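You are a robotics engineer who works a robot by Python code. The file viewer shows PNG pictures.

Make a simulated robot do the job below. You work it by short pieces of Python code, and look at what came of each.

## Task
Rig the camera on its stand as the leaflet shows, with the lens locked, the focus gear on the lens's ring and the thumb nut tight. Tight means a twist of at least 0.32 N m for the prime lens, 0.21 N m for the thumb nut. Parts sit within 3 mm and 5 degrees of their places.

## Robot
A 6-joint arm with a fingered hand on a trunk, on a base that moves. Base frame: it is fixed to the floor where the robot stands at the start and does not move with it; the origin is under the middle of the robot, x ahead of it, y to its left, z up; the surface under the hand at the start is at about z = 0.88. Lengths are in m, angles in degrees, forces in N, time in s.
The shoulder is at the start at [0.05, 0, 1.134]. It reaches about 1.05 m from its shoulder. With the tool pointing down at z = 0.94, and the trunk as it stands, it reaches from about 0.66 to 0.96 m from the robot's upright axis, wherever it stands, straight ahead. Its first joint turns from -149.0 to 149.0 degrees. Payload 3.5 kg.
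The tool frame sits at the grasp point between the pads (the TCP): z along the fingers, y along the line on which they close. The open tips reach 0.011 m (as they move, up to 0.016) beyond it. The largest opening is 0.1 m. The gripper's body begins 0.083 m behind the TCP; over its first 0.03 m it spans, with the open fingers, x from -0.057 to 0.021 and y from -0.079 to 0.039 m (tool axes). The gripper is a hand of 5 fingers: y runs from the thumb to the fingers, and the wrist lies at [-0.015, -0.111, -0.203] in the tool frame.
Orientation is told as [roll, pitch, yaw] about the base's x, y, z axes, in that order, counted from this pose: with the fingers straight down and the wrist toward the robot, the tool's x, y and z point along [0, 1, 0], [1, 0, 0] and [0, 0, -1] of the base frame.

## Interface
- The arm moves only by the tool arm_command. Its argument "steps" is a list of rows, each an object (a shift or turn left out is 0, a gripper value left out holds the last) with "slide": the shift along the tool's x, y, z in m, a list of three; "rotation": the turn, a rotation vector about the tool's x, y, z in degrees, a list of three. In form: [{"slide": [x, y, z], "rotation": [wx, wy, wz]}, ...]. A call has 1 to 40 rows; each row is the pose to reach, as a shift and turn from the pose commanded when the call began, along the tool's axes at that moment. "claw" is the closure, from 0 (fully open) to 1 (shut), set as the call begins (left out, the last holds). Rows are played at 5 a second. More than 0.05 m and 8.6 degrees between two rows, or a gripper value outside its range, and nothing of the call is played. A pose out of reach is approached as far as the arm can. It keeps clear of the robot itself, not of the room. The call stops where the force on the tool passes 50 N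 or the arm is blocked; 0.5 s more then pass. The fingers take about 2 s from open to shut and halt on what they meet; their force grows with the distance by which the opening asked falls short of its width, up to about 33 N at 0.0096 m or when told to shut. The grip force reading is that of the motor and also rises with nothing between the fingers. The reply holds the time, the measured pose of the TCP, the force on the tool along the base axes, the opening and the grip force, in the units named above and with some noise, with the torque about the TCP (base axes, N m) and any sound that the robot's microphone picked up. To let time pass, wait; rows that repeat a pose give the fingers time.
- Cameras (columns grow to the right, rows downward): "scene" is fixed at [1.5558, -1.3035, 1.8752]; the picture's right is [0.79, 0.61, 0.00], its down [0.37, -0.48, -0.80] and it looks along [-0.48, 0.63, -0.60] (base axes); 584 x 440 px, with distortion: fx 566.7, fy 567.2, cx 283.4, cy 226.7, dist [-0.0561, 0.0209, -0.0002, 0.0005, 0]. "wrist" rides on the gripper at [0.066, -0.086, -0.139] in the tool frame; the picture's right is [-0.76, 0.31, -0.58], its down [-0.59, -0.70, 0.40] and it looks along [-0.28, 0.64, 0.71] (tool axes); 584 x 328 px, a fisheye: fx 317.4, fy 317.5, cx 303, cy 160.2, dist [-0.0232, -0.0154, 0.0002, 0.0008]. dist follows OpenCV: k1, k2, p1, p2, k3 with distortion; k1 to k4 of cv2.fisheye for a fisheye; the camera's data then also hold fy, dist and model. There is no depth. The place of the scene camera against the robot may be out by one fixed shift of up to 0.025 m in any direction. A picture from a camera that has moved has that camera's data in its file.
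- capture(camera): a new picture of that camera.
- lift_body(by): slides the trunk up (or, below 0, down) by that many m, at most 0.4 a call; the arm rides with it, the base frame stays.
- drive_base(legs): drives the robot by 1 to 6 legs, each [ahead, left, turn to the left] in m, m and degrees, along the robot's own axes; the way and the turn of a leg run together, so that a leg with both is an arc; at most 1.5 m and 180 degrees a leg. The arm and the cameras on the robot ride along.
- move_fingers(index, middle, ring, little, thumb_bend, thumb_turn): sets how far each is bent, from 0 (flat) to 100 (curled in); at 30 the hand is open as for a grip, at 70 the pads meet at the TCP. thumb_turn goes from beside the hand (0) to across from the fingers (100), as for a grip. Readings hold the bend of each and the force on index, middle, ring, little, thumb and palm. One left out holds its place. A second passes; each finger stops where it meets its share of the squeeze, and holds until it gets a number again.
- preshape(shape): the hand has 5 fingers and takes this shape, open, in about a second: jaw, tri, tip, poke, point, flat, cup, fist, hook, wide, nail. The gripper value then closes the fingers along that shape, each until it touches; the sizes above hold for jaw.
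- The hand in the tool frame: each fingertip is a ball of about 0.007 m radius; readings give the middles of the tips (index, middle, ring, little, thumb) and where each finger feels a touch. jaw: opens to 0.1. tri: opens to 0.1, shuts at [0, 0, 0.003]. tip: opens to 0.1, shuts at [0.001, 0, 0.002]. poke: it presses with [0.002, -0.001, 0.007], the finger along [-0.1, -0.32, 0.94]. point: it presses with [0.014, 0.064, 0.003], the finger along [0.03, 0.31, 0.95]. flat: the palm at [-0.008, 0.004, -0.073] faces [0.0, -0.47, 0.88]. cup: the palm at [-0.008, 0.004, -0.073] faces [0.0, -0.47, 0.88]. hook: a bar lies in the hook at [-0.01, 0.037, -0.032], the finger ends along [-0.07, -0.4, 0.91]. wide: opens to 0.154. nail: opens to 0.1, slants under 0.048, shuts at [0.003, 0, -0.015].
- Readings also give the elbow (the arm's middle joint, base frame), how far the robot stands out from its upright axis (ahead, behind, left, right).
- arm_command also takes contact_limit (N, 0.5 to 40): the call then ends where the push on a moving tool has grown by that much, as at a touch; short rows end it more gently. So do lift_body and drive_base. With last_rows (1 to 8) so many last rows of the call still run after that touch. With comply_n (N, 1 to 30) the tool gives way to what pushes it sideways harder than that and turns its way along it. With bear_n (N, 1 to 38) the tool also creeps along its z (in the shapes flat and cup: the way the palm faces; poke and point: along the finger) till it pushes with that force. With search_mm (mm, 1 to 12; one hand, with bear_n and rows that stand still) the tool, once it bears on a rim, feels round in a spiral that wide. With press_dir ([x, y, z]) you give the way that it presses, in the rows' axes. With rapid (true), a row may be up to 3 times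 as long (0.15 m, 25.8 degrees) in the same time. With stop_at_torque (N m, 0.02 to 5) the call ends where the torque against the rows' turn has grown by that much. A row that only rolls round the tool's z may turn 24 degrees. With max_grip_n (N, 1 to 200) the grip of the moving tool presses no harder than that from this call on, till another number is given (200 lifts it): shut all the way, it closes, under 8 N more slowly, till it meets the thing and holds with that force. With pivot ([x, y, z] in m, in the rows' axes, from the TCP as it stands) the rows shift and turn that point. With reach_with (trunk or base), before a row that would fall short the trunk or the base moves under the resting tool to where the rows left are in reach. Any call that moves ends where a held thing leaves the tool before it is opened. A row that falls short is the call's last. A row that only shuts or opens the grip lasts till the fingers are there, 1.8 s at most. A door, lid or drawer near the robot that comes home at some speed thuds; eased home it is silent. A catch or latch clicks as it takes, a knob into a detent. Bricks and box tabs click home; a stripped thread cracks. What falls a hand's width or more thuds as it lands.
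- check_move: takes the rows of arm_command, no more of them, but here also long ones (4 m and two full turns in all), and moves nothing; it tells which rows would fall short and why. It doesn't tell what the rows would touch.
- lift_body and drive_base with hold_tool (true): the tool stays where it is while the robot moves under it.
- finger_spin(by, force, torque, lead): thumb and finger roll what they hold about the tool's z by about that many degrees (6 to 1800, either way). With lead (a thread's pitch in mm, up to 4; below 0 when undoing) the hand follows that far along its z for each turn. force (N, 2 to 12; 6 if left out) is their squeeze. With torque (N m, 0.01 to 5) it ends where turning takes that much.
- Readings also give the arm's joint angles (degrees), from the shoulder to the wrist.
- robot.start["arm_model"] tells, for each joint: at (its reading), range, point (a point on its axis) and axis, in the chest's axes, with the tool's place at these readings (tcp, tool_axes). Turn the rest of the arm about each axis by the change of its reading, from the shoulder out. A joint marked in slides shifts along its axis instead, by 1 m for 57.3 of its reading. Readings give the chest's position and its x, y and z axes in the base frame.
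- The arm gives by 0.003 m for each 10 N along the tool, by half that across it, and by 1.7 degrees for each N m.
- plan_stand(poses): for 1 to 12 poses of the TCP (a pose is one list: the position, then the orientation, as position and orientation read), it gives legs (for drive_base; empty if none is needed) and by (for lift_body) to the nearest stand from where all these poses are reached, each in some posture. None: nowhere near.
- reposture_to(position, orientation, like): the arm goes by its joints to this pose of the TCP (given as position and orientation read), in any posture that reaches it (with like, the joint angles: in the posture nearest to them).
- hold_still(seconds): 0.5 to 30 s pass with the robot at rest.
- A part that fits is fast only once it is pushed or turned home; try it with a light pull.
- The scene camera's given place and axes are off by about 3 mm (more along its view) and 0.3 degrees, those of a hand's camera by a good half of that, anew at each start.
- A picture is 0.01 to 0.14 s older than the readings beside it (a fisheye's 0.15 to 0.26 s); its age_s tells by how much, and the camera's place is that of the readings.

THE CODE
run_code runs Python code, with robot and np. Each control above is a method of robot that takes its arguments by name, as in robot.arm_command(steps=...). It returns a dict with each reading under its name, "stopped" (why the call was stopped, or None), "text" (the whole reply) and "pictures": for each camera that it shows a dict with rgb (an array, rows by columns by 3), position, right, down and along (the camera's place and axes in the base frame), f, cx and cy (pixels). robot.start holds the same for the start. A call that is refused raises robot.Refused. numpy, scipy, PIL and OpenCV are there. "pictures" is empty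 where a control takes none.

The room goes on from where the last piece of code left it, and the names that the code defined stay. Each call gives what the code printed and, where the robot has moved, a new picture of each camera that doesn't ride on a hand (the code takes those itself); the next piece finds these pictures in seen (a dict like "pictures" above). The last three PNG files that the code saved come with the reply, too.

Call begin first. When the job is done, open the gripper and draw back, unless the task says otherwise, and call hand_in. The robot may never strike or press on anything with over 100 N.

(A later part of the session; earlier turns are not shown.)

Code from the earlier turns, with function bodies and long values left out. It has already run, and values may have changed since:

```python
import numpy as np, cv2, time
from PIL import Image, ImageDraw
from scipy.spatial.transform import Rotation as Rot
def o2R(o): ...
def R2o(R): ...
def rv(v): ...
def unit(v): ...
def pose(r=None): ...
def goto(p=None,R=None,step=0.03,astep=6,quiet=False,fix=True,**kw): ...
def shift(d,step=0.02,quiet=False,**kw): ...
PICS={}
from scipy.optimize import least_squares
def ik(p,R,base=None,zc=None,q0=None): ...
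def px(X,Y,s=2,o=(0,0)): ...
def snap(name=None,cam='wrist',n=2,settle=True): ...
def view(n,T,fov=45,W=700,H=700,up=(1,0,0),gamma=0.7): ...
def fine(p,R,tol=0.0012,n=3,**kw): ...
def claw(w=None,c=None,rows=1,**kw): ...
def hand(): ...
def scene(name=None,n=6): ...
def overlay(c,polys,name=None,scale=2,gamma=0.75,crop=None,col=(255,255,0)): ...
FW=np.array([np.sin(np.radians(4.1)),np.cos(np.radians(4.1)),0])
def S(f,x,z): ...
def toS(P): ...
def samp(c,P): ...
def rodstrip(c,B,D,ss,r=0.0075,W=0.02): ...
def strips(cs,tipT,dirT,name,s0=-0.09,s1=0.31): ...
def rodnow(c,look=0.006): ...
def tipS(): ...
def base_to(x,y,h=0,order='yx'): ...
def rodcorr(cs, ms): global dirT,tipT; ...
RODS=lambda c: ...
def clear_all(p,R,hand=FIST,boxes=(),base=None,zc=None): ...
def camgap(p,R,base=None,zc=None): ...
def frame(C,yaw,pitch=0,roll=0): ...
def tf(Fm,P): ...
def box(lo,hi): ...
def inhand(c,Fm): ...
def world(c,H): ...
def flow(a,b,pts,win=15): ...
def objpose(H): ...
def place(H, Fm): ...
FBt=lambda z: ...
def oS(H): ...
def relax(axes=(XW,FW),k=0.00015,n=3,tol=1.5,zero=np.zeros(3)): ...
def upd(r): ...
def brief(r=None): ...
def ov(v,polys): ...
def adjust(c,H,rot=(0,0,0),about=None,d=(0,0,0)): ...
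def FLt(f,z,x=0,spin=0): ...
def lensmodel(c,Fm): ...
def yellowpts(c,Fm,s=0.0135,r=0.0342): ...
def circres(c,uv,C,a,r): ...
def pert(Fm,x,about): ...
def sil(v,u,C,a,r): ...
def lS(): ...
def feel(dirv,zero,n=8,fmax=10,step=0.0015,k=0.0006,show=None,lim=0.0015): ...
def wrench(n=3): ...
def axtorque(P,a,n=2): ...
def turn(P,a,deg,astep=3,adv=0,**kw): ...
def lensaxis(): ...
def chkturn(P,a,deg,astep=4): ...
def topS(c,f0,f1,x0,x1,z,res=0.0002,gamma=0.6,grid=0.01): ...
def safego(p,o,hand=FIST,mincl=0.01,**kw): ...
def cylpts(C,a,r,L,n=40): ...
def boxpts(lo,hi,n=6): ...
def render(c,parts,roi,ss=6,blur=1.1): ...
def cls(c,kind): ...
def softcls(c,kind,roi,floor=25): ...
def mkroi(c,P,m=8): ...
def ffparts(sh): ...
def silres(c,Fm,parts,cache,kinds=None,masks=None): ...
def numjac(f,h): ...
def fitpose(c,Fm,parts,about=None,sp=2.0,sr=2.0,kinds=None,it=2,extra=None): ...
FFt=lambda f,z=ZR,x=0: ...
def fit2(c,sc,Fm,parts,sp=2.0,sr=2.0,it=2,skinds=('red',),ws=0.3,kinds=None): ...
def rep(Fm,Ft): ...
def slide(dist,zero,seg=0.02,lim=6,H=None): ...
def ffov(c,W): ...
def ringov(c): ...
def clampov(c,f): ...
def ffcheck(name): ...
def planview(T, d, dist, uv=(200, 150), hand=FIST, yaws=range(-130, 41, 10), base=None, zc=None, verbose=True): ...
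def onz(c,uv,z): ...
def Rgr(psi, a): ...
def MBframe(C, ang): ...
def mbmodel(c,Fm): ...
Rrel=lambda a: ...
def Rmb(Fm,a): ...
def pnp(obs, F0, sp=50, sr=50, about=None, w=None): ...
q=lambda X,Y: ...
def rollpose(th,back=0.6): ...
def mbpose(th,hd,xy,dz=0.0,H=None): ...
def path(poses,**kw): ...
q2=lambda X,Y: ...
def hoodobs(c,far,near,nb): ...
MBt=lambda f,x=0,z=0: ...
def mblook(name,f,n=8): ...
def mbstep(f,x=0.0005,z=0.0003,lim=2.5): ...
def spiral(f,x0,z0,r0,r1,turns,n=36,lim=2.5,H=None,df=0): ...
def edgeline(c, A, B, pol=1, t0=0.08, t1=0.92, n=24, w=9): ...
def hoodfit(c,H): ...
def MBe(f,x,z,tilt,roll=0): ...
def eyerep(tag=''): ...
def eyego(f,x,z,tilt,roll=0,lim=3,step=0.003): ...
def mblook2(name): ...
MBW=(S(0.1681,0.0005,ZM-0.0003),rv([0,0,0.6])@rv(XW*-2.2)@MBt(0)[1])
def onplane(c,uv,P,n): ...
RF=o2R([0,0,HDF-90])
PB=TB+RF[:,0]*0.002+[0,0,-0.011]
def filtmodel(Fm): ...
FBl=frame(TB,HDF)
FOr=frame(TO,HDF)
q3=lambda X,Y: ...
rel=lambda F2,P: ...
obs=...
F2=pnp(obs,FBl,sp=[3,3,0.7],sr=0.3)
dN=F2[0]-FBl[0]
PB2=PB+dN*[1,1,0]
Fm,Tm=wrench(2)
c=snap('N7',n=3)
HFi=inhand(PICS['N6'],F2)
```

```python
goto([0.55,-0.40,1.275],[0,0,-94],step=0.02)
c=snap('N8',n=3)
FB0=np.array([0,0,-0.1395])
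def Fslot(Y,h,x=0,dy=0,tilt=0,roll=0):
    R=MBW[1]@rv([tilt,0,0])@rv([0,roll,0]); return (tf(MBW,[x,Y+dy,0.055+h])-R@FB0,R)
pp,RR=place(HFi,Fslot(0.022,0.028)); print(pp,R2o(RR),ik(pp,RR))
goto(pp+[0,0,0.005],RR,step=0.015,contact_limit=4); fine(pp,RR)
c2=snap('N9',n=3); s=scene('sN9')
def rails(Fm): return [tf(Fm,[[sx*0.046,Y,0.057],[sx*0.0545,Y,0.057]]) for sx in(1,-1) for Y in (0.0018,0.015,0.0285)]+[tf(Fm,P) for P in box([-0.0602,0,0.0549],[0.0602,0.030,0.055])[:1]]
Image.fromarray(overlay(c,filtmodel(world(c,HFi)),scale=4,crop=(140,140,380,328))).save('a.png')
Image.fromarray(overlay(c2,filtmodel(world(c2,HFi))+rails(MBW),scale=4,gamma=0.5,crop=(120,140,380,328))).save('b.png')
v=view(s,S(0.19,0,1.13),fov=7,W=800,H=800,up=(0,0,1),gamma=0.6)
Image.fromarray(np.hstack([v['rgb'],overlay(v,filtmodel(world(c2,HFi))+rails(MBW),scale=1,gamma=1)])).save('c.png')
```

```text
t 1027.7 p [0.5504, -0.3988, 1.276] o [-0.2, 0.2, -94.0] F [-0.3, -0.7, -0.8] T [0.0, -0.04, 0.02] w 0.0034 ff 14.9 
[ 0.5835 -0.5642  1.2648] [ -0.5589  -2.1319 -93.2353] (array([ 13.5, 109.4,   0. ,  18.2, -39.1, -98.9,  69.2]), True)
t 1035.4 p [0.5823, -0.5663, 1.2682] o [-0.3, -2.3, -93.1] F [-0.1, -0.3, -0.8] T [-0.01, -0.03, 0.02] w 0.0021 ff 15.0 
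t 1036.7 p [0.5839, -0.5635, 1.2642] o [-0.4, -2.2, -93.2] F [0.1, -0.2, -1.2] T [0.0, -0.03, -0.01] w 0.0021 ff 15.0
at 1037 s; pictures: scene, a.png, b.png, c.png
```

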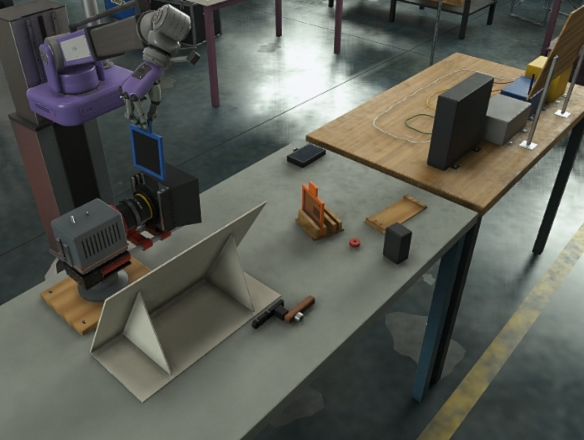

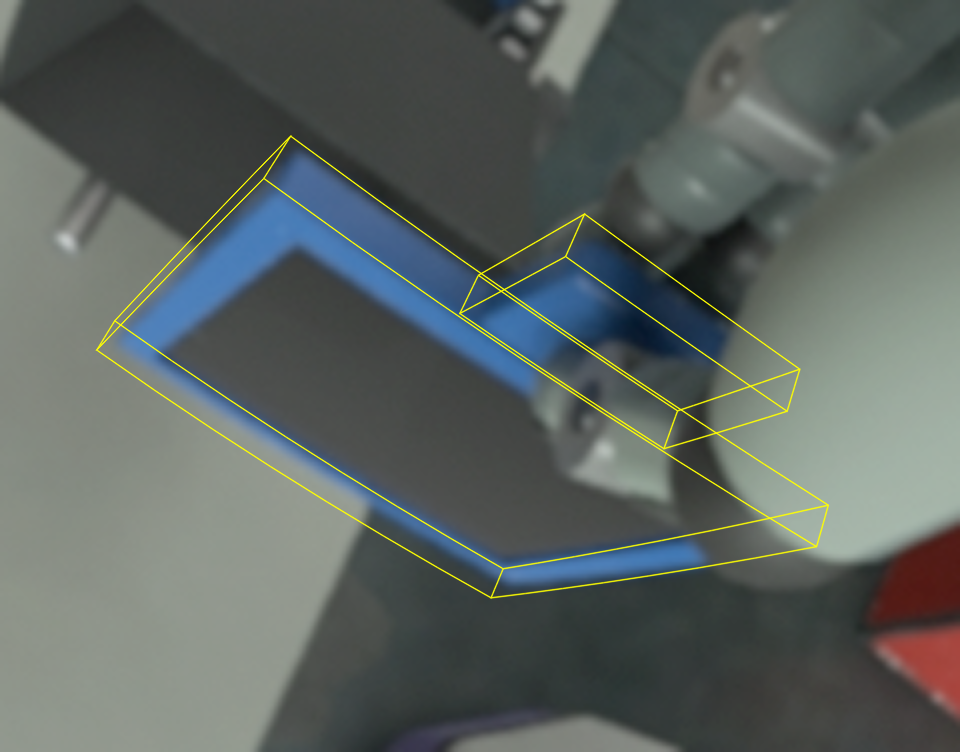

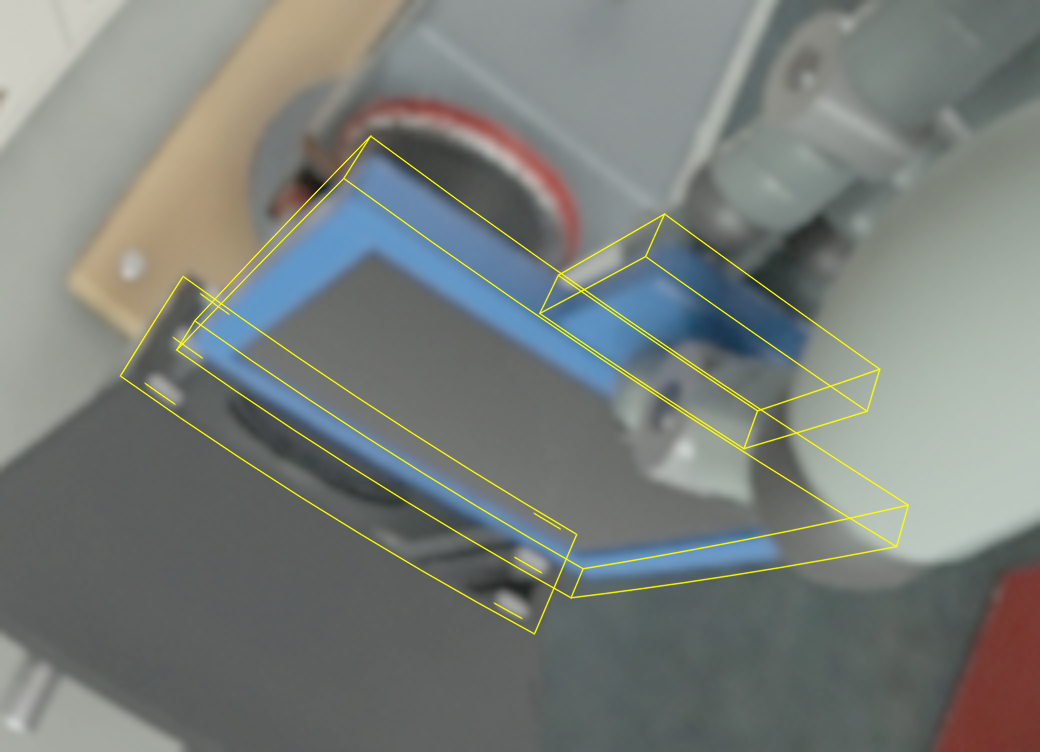

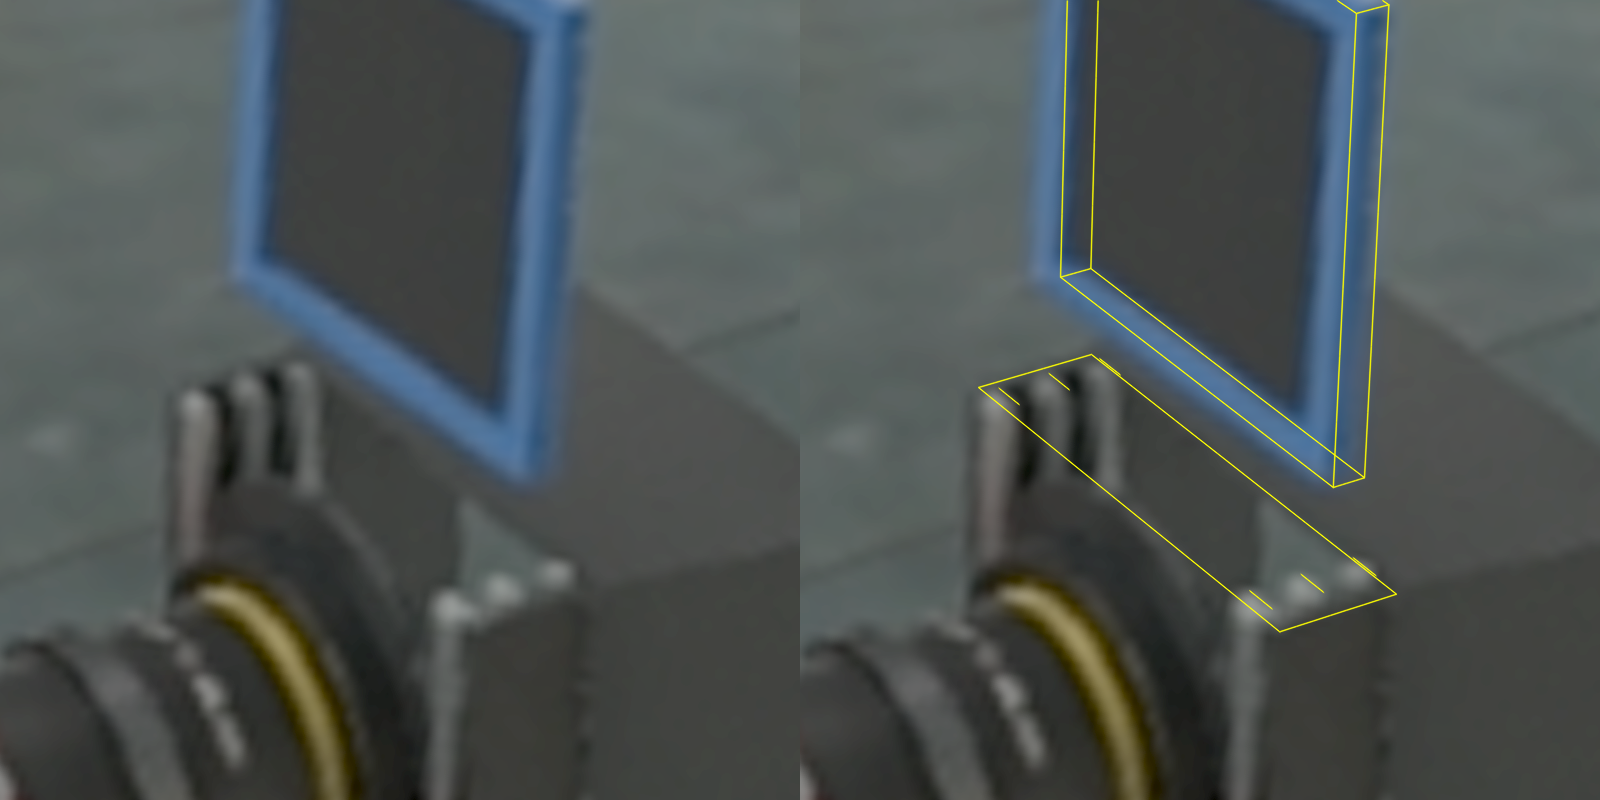

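```python
hand()
c2=PICS['N9']; q4=lambda X,Y:px(X,Y,4,(120,140)); v=view('sN9',S(0.19,0,1.13),fov=7,W=800,H=800,up=(0,0,1),gamma=0.6)
def filtfit(c,H,sr=3):
    W=world(c,H)
    for it in range(2):
        T=lambda *p:tf(W,np.array(p)); hw=0.0533; zt=-0.0285; zb=-0.1395
        cc=dict(c); a=c['rgb'].astype(float); ch=(a[...,2]-a[...,0]) if FCOL=='blue' else (a[...,0]-a[...,2]); cc['rgb']=np.dstack([ch]*3)
        E=[(T(hw,-0.004,zt),T(0.022,-0.004,zt),1,0.1,0.85),(T(hw,0.0,zb+0.004),T(hw,0.0,zt),1,0.1,0.9),(T(-hw,0.0035,zb),T(hw,0.0035,zb),1,0.08,0.92),(T(-hw,0.004,zt-0.045),T(-hw,0.004,zb+0.002),1,0.05,0.95)]
        Ls=[]
        for A_,B_,pol,t0,t1 in E:
            Ls.append((edgeline(cc,A_,B_,-pol,t0,t1,n=16,w=7 if it==0 else 3),(A_-W[0])@W[1],(B_-W[0])@W[1]))
        about=c['tcp'][0]+c['tcp'][1][:,2]*0.003; W0=W
        def f(x):
            Fx=pert(W0,x,about); out=[]
            for k,(n,A_,B_) in enumerate(Ls):
                if k==1: # far side edge: whichever face edge is outermost
                    for P in (A_,B_):
                        d=[unit(tf(Fx,P+[0,y,0])-c['position'])@n*np.sign(n@(tf(Fx,P+[0.01,0,0])-tf(Fx,P))) for y in(-0.004,0.004)]; out.append(max(d)*317)
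                else: out+=[unit(tf(Fx,P)-c['position'])@n*317 for P in (A_,B_)]
            dl=c['tcp'][1].T@x[:3]
            return np.r_[np.array(out)/0.5,dl/[1.0,0.7,1.0],x[3:]/sr]
        s=least_squares(f,np.zeros(6),jac=numjac(f,np.full(6,0.05))); W=pert(W0,s.x,about)
    Hn=inhand(c,W); print('res',(s.fun[:8]*0.5).round(1),'bottom in tool',(tf(Hn,FB0)*1000).round(1),'top',(Hn[0]*1000).round(1)); return Hn
FCOL='blue'
for n in ('N8','N9'): H_=filtfit(PICS[n],HFi)
W=world(c2,H_); print('bottom in box',((MBW[1].T@(tf(W,FB0)-MBW[0]))*1000).round(1),Rot.from_matrix(MBW[1].T@W[1]).as_rotvec(degrees=True).round(1))
Image.fromarray(overlay(c2,filtmodel(W)+rails(MBW),scale=4,gamma=0.5,crop=(120,140,380,328))).save('b.png')
Image.fromarray(np.hstack([v['rgb'],overlay(v,filtmodel(W)+rails(MBW),scale=1,gamma=1)])).save('c.png')
```

```text
bend [70.0, 70.0, 100.0, 100.0, 69.0, 100.0] ff [7.7, 6.5, 0.1, 0.0, 14.4, 0.1] tips [[0.0082, 0.006, 0.0019], [-0.0089, 0.0071, 0.0026], [-0.0228, -0.0189, -0.0552], [-0.0318, -0.0176, -0.0623], [-0.0009, -0.0114, 0.0026]] {'touch': [[0.0075, 0.0013, 0.002], [-0.0105, 0.0029, 0.0033], None, None, [-0.001, -0.0051, 0.0032]]}
res [ 0.1 -0.1  0.2  0.1 -0.4  0.2  0.3  0.2] bottom in tool [ -5.8   3.  128.6] top [ -7.   -2.2 -10.8]
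res [-0.2  0.2  0.2  0.1  0.3 -0.1 -0.3 -0.2] bottom in tool [ -4.8   2.8 128.5] top [ -7.6  -1.9 -10.9]
bottom in box [-2.6 16.4 81.1] [-1.9 -0.7  2.8]
at 1037 s; pictures: b.png, c.png
```

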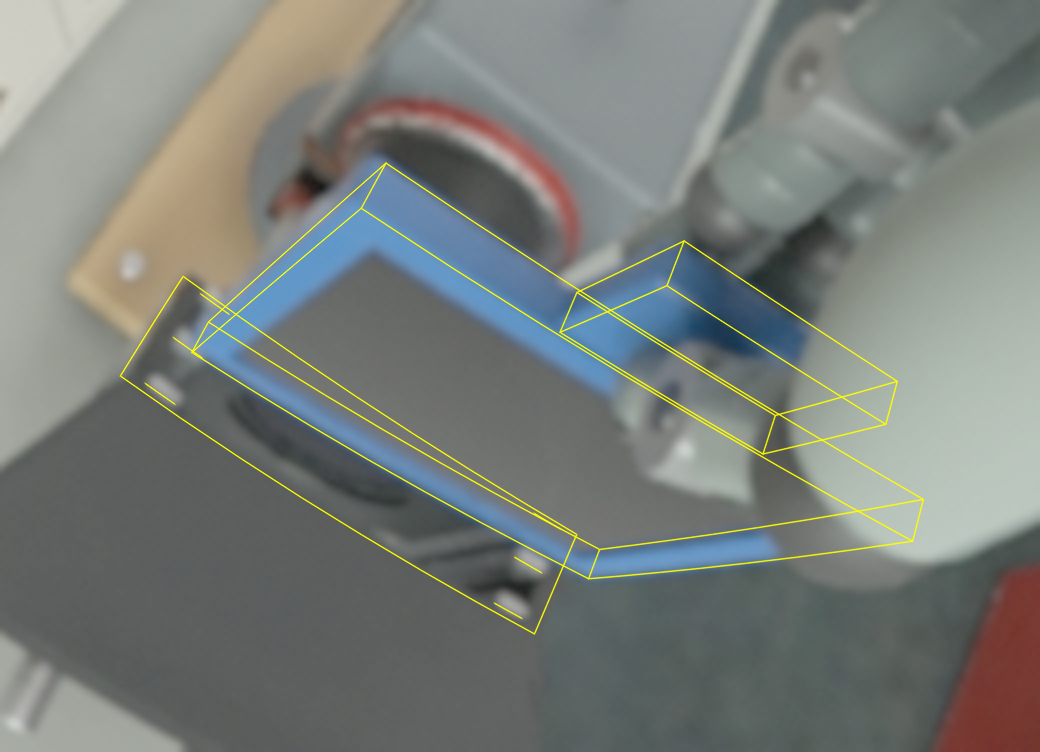

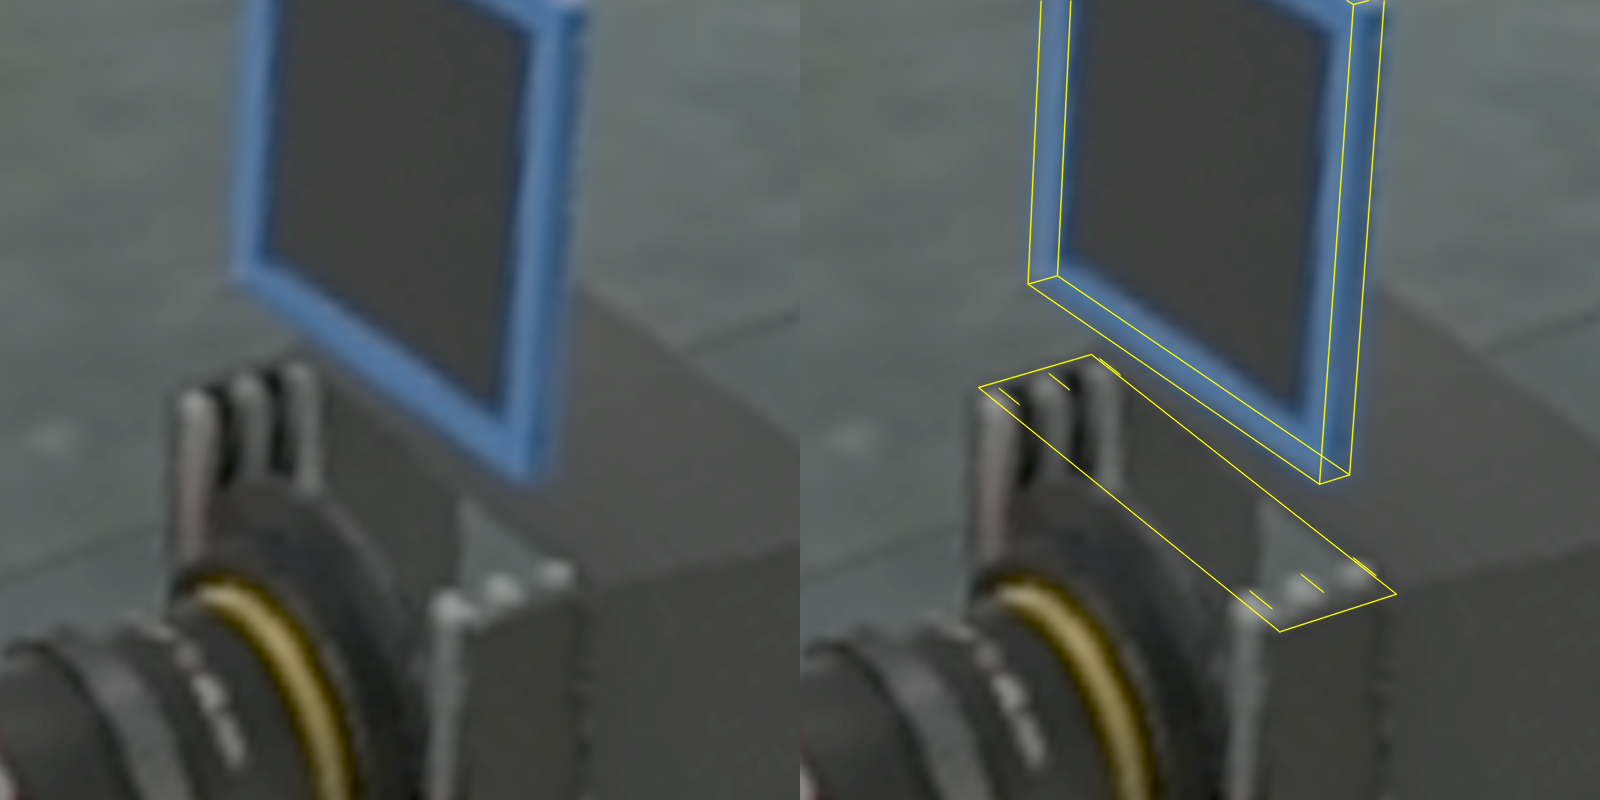

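```python
HFi=H_
def filtlook(name,Y,n=6):
    global HFi
    c=snap(name,n=3); s=scene('s'+name,n=n); H_=filtfit(c,HFi); W=world(c,H_)
    print('bottom in box',((MBW[1].T@(tf(W,FB0)-MBW[0]))*1000).round(1),Rot.from_matrix(MBW[1].T@W[1]).as_rotvec(degrees=True).round(1))
    v=view(c,tf(MBW,[0,Y,0.055]),fov=30,W=900,H=600,up=-FW,gamma=0.5)
    Image.fromarray(np.vstack([v['rgb'],overlay(v,filtmodel(W)+rails(MBW),scale=1,gamma=1)])).save('b.png')
    v=view(s,S(0.19,0,1.115),fov=6,W=800,H=800,up=(0,0,1),gamma=0.6)
    Image.fromarray(np.hstack([v['rgb'],overlay(v,filtmodel(W)+rails(MBW),scale=1,gamma=1)])).save('c.png'); return H_
pp,RR=place(HFi,Fslot(0.022,0.009,dy=-0.001)); RR=rv([0,0,0.6])@RR; goto(pp,RR,step=0.005,contact_limit=3); fine(pp,RR,tol=0.001,n=2)
H_=filtlook('N10',0.022)
```

```text
t 1038.3 p [0.5876, -0.5656, 1.2469] o [-1.4, -0.4, -95.4] F [-0.2, 0.5, -0.4] T [-0.01, -0.03, -0.01] w 0.0021 ff 14.8 
t 1039.5 p [0.5882, -0.5663, 1.2488] o [-1.0, -0.1, -95.4] F [0.0, 0.6, -0.9] T [0.04, -0.03, 0.05] w 0.0021 ff 14.8 
res [-0.3  0.3  0.2 -0.  -0.2 -0.  -0.2 -0.2] bottom in tool [ -4.7   3.1 129.2] top [ -7.9  -1.7 -10.2]
bottom in box [ 0.9 20.4 65.5] [ 0.1 -0.2  0.6]
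at 1040 s; pictures: scene, b.png, c.png
```

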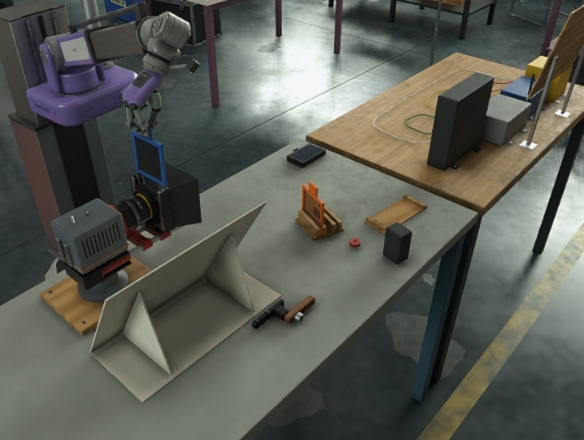

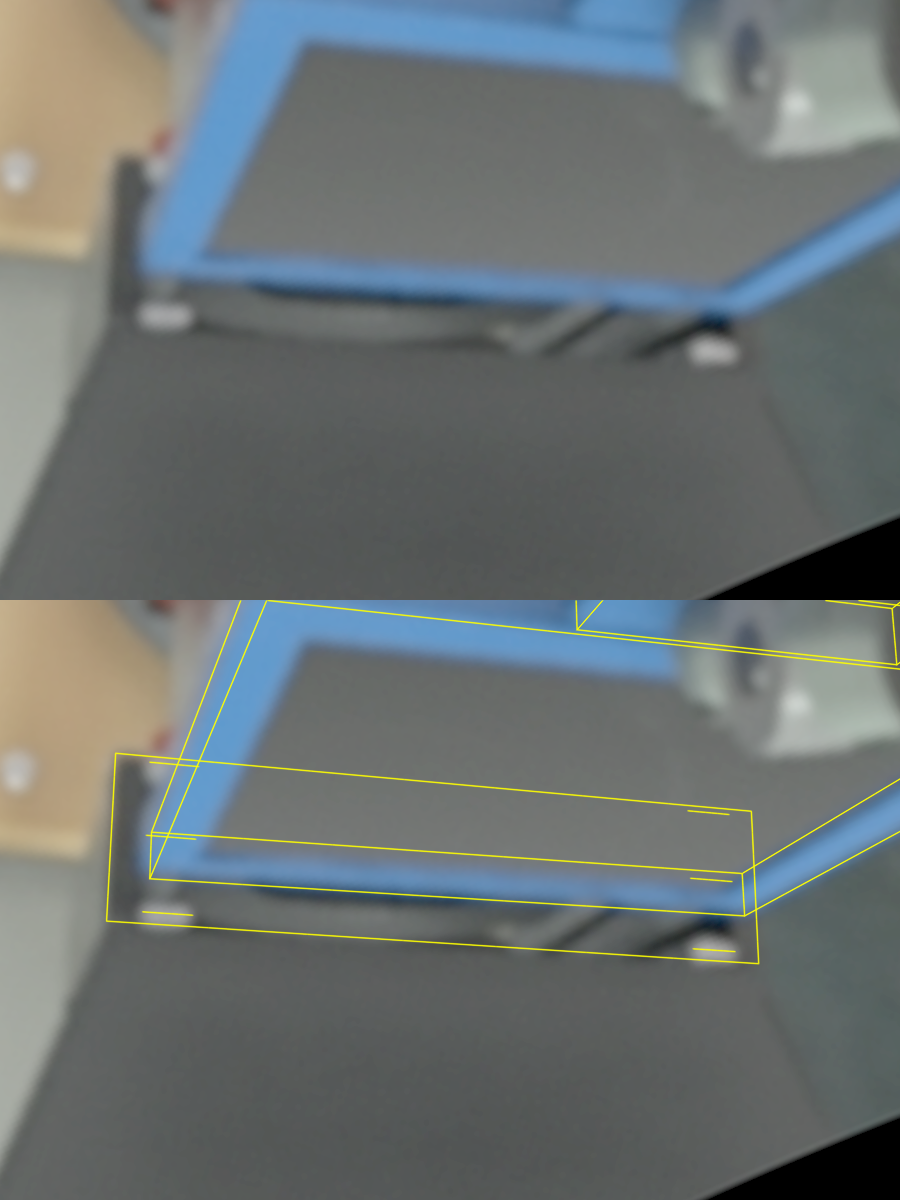

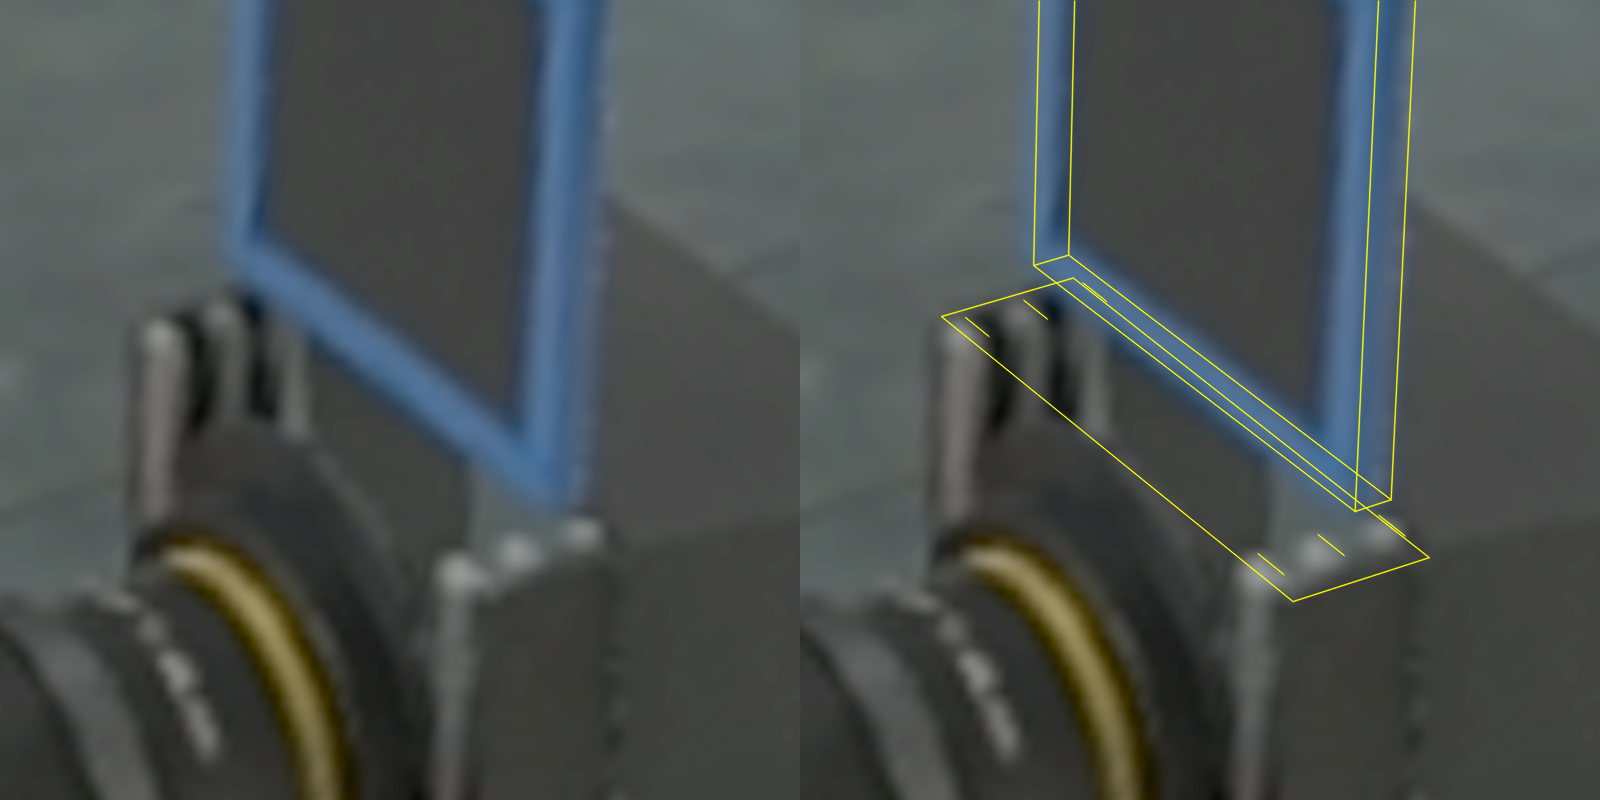

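```python
HFi=H_; Fz=np.array([0,0,-1.3])
def filtgo(Y,h,x=0,dy=0,lim=2.5,step=0.003,tilt=0,roll=0):
    pp,RR=place(HFi,Fslot(Y,h,x,dy,tilt,roll)); r=goto(pp,RR,step=step,astep=2,contact_limit=lim,quiet=True); st=r['stopped']
    r=upd(robot.hold_still(seconds=0.5)); W=objpose(HFi); dF=np.array(r['mean force'])-Fz
    print('bottom in box',((MBW[1].T@(tf(W,FB0)-MBW[0]))*1000).round(1),'dF(x,f,z)',(MBW[1].T@dF).round(2),'T',(MBW[1].T@r['torque']).round(2),'STOP' if st else ''); return MBW[1].T@dF,st
filtgo(0.022,0.005,-0.0003,0.0004)
dF,st=filtgo(0.022,-0.001,-0.0003,0.0004)
if not st and dF[2]<1: dF,st=filtgo(0.022,-0.010,-0.0003,0.0004)
H_=filtlook('N11',0.022)
```

```text
bottom in box [-1.1 20.2 60.2] dF(x,f,z) [-0.09 -0.25 -0.35] T [-0.03  0.01  0.  ] 
bottom in box [ 0.3 23.9 54. ] dF(x,f,z) [ 0.11 -0.44  1.96] T [ 0.   -0.04 -0.01] 
res [-0.1  0.1  0.3 -0.   0.5 -0.1 -0.1 -0.4] bottom in tool [ -0.    3.5 129.6] top [-8.9 -1.1 -9.5]
bottom in box [ 5.2 22.9 53.1] [-0.1 -2.3 -0. ]
at 1043 s; pictures: scene, b.png, c.png
```

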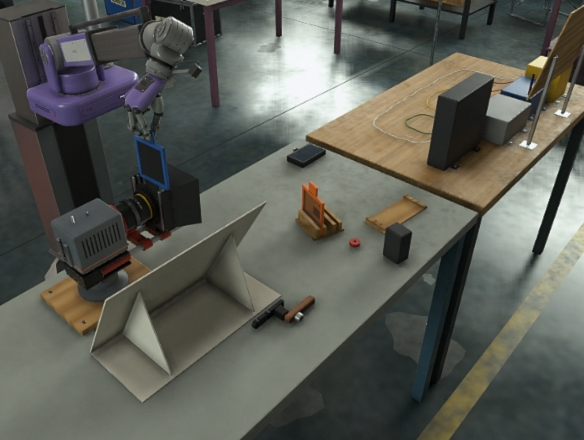

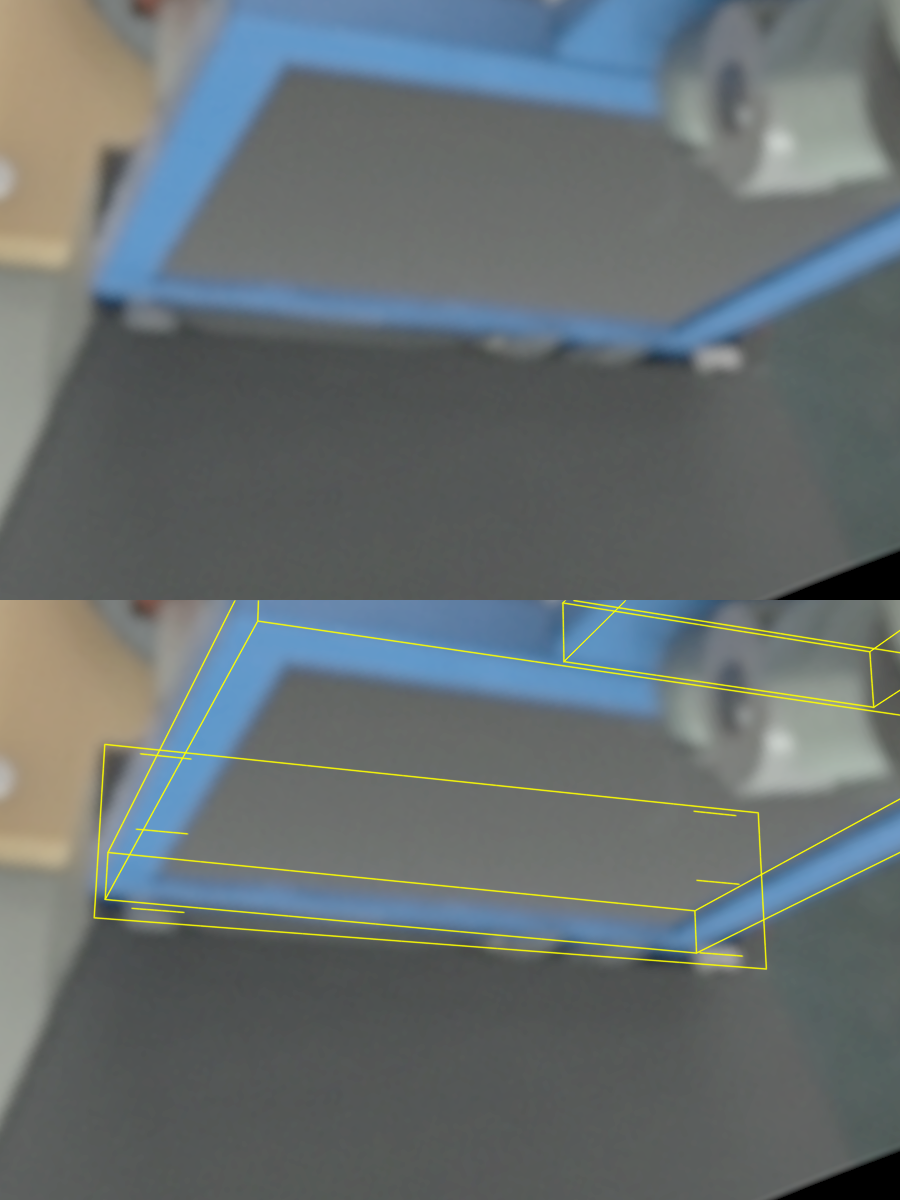

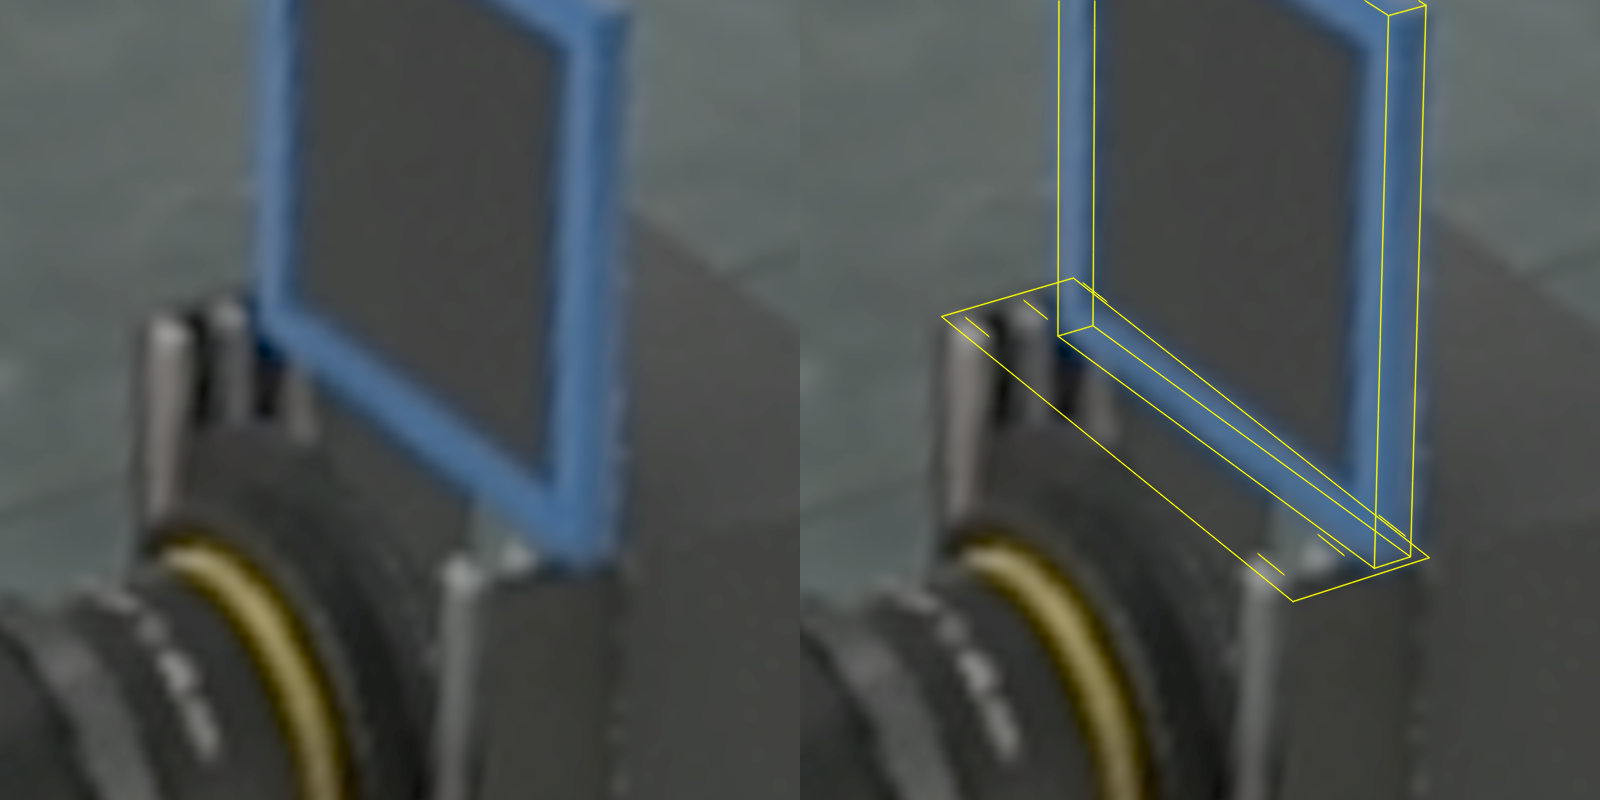

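```python
HFi=H_
dF,st=filtgo(0.022,-0.001,-0.0012,0.0004,roll=-1.8,step=0.002)
H_=filtlook('N12',0.022); HFi=H_
```

```text
bottom in box [-1.5 22.6 53.3] dF(x,f,z) [ 0.58 -0.06 -0.22] T [-0.02 -0.05  0.03] 
res [ 0.2 -0.2  0.2  0.2 -0.5  0.3 -0.3 -0.1] bottom in tool [  4.8   2.6 130.1] top [-10.7  -0.5  -8.5]
bottom in box [ 3.7 22.8 53. ] [ 0.4 -4.5  0.4]
at 1046 s; pictures: scene, b.png, c.png
```

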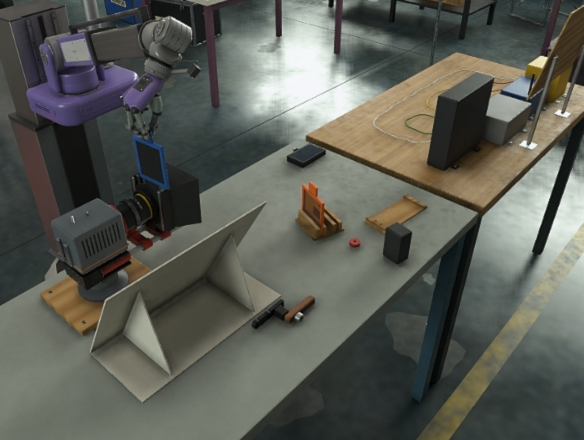

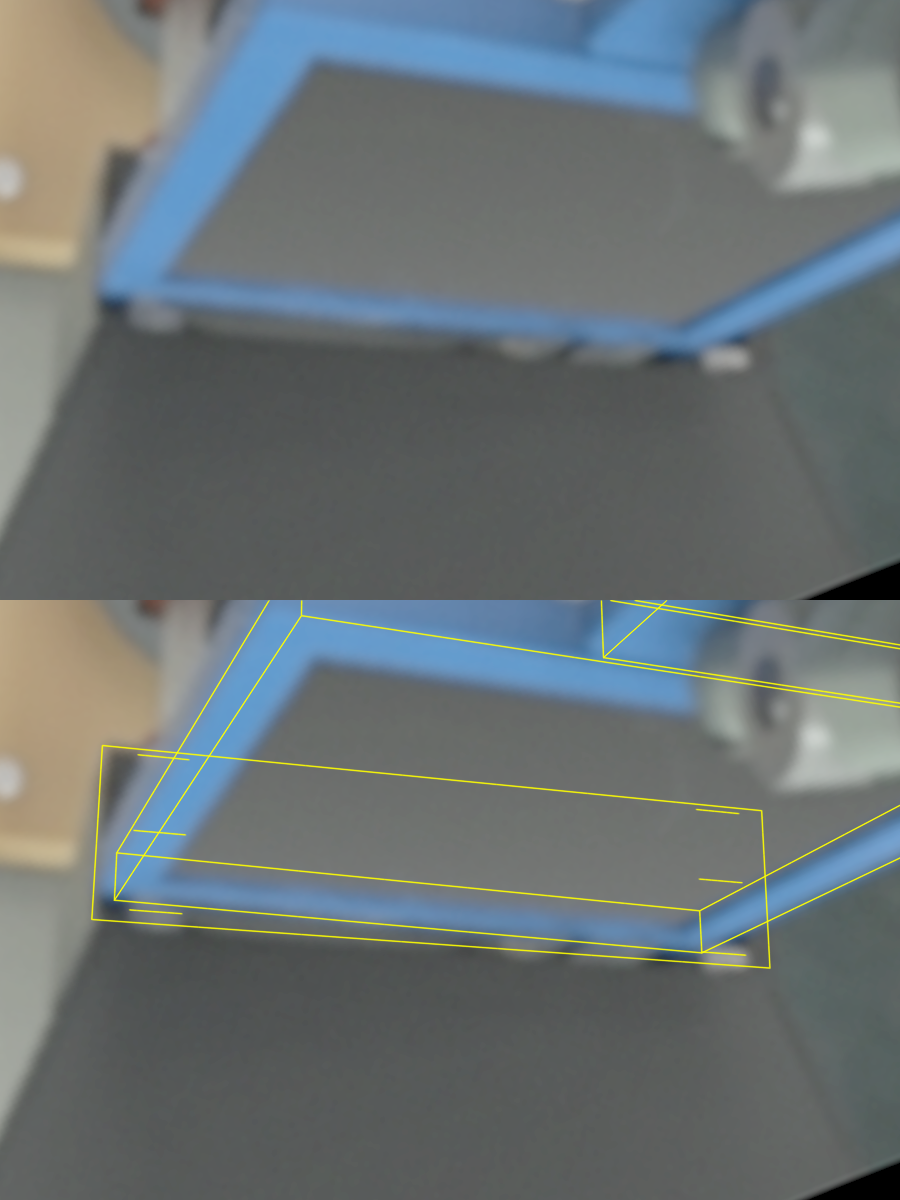

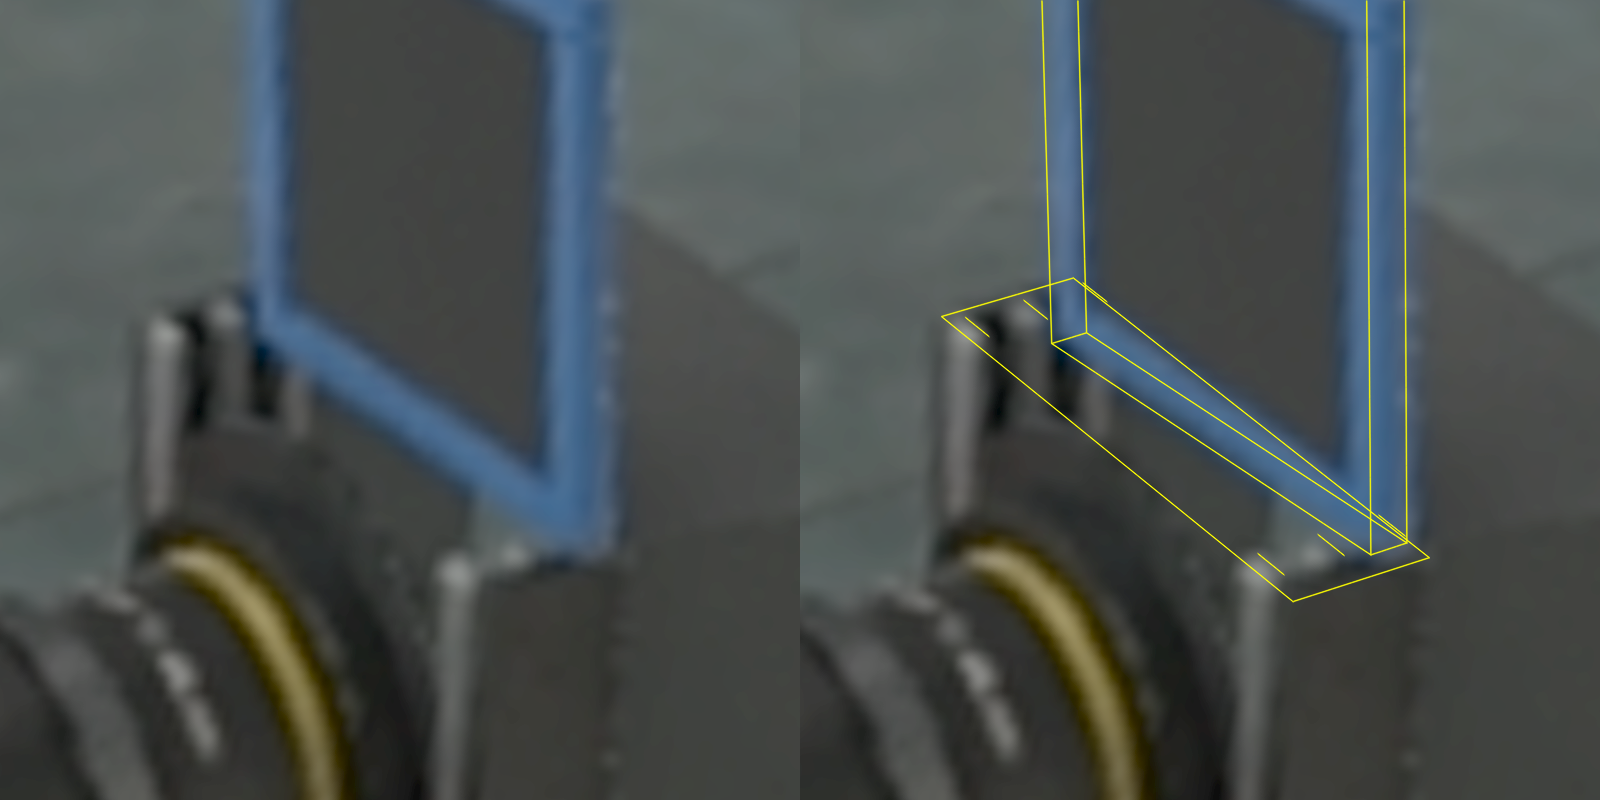

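```python
shift([0,0,0.012],step=0.004); claw(c=1,rows=4,max_grip_n=200); hand()
c=snap('N13',n=2); HFi=filtfit(c,HFi)
filtgo(0.022,0.009,-0.0015,0.0005,roll=-1.0)
H_=filtlook('N14',0.022); HFi=H_
```

```text
t 1046.6 p [0.5829, -0.5646, 1.249] o [-2.0, -0.3, -96.2] F [0.2, -0.2, -1.8] T [0.01, -0.01, 0.01] w 0.0019 ff 15.1 
t 1047.5 p [0.5829, -0.5647, 1.2489] o [-2.0, -0.3, -96.2] F [-0.08, -0.18, -1.48] T [0.0, -0.04, 0.03] w 0.0002 ff 32.5 
bend [70.0, 70.0, 100.0, 100.0, 69.0, 100.0] ff [15.5, 15.9, 0.0, 0.1, 31.5, 0.0] tips [[0.0082, 0.0071, 0.0012], [-0.01, 0.0069, 0.0027], [-0.0228, -0.0189, -0.0552], [-0.0318, -0.0176, -0.0623], [-0.0005, -0.0086, 0.0031]] {'touch': [[0.0079, 0.0031, 0.0014], [-0.009, 0.0036, 0.003], None, None, [-0.0004, -0.0048, 0.003]]}
res [ 0.1 -0.2  0.1 -0.1  0.1 -0.  -0.1  0.2] bottom in tool [ -4.2   0.8 129.9] top [-7.1 -0.6 -9.6]
bottom in box [-0.5 22.9 64.5] dF(x,f,z) [ 0.16  0.06 -0.13] T [0. 0. 0.] 
res [-0.2  0.2  0.2 -0.1 -0.  -0.1 -0.1  0.3] bottom in tool [ -4.5   0.6 129.8] top [-6.7 -0.5 -9.6]
bottom in box [-0.8 22.4 64.1] [ 0.  -0.8 -0. ]
at 1050 s; pictures: scene, b.png, c.png
```

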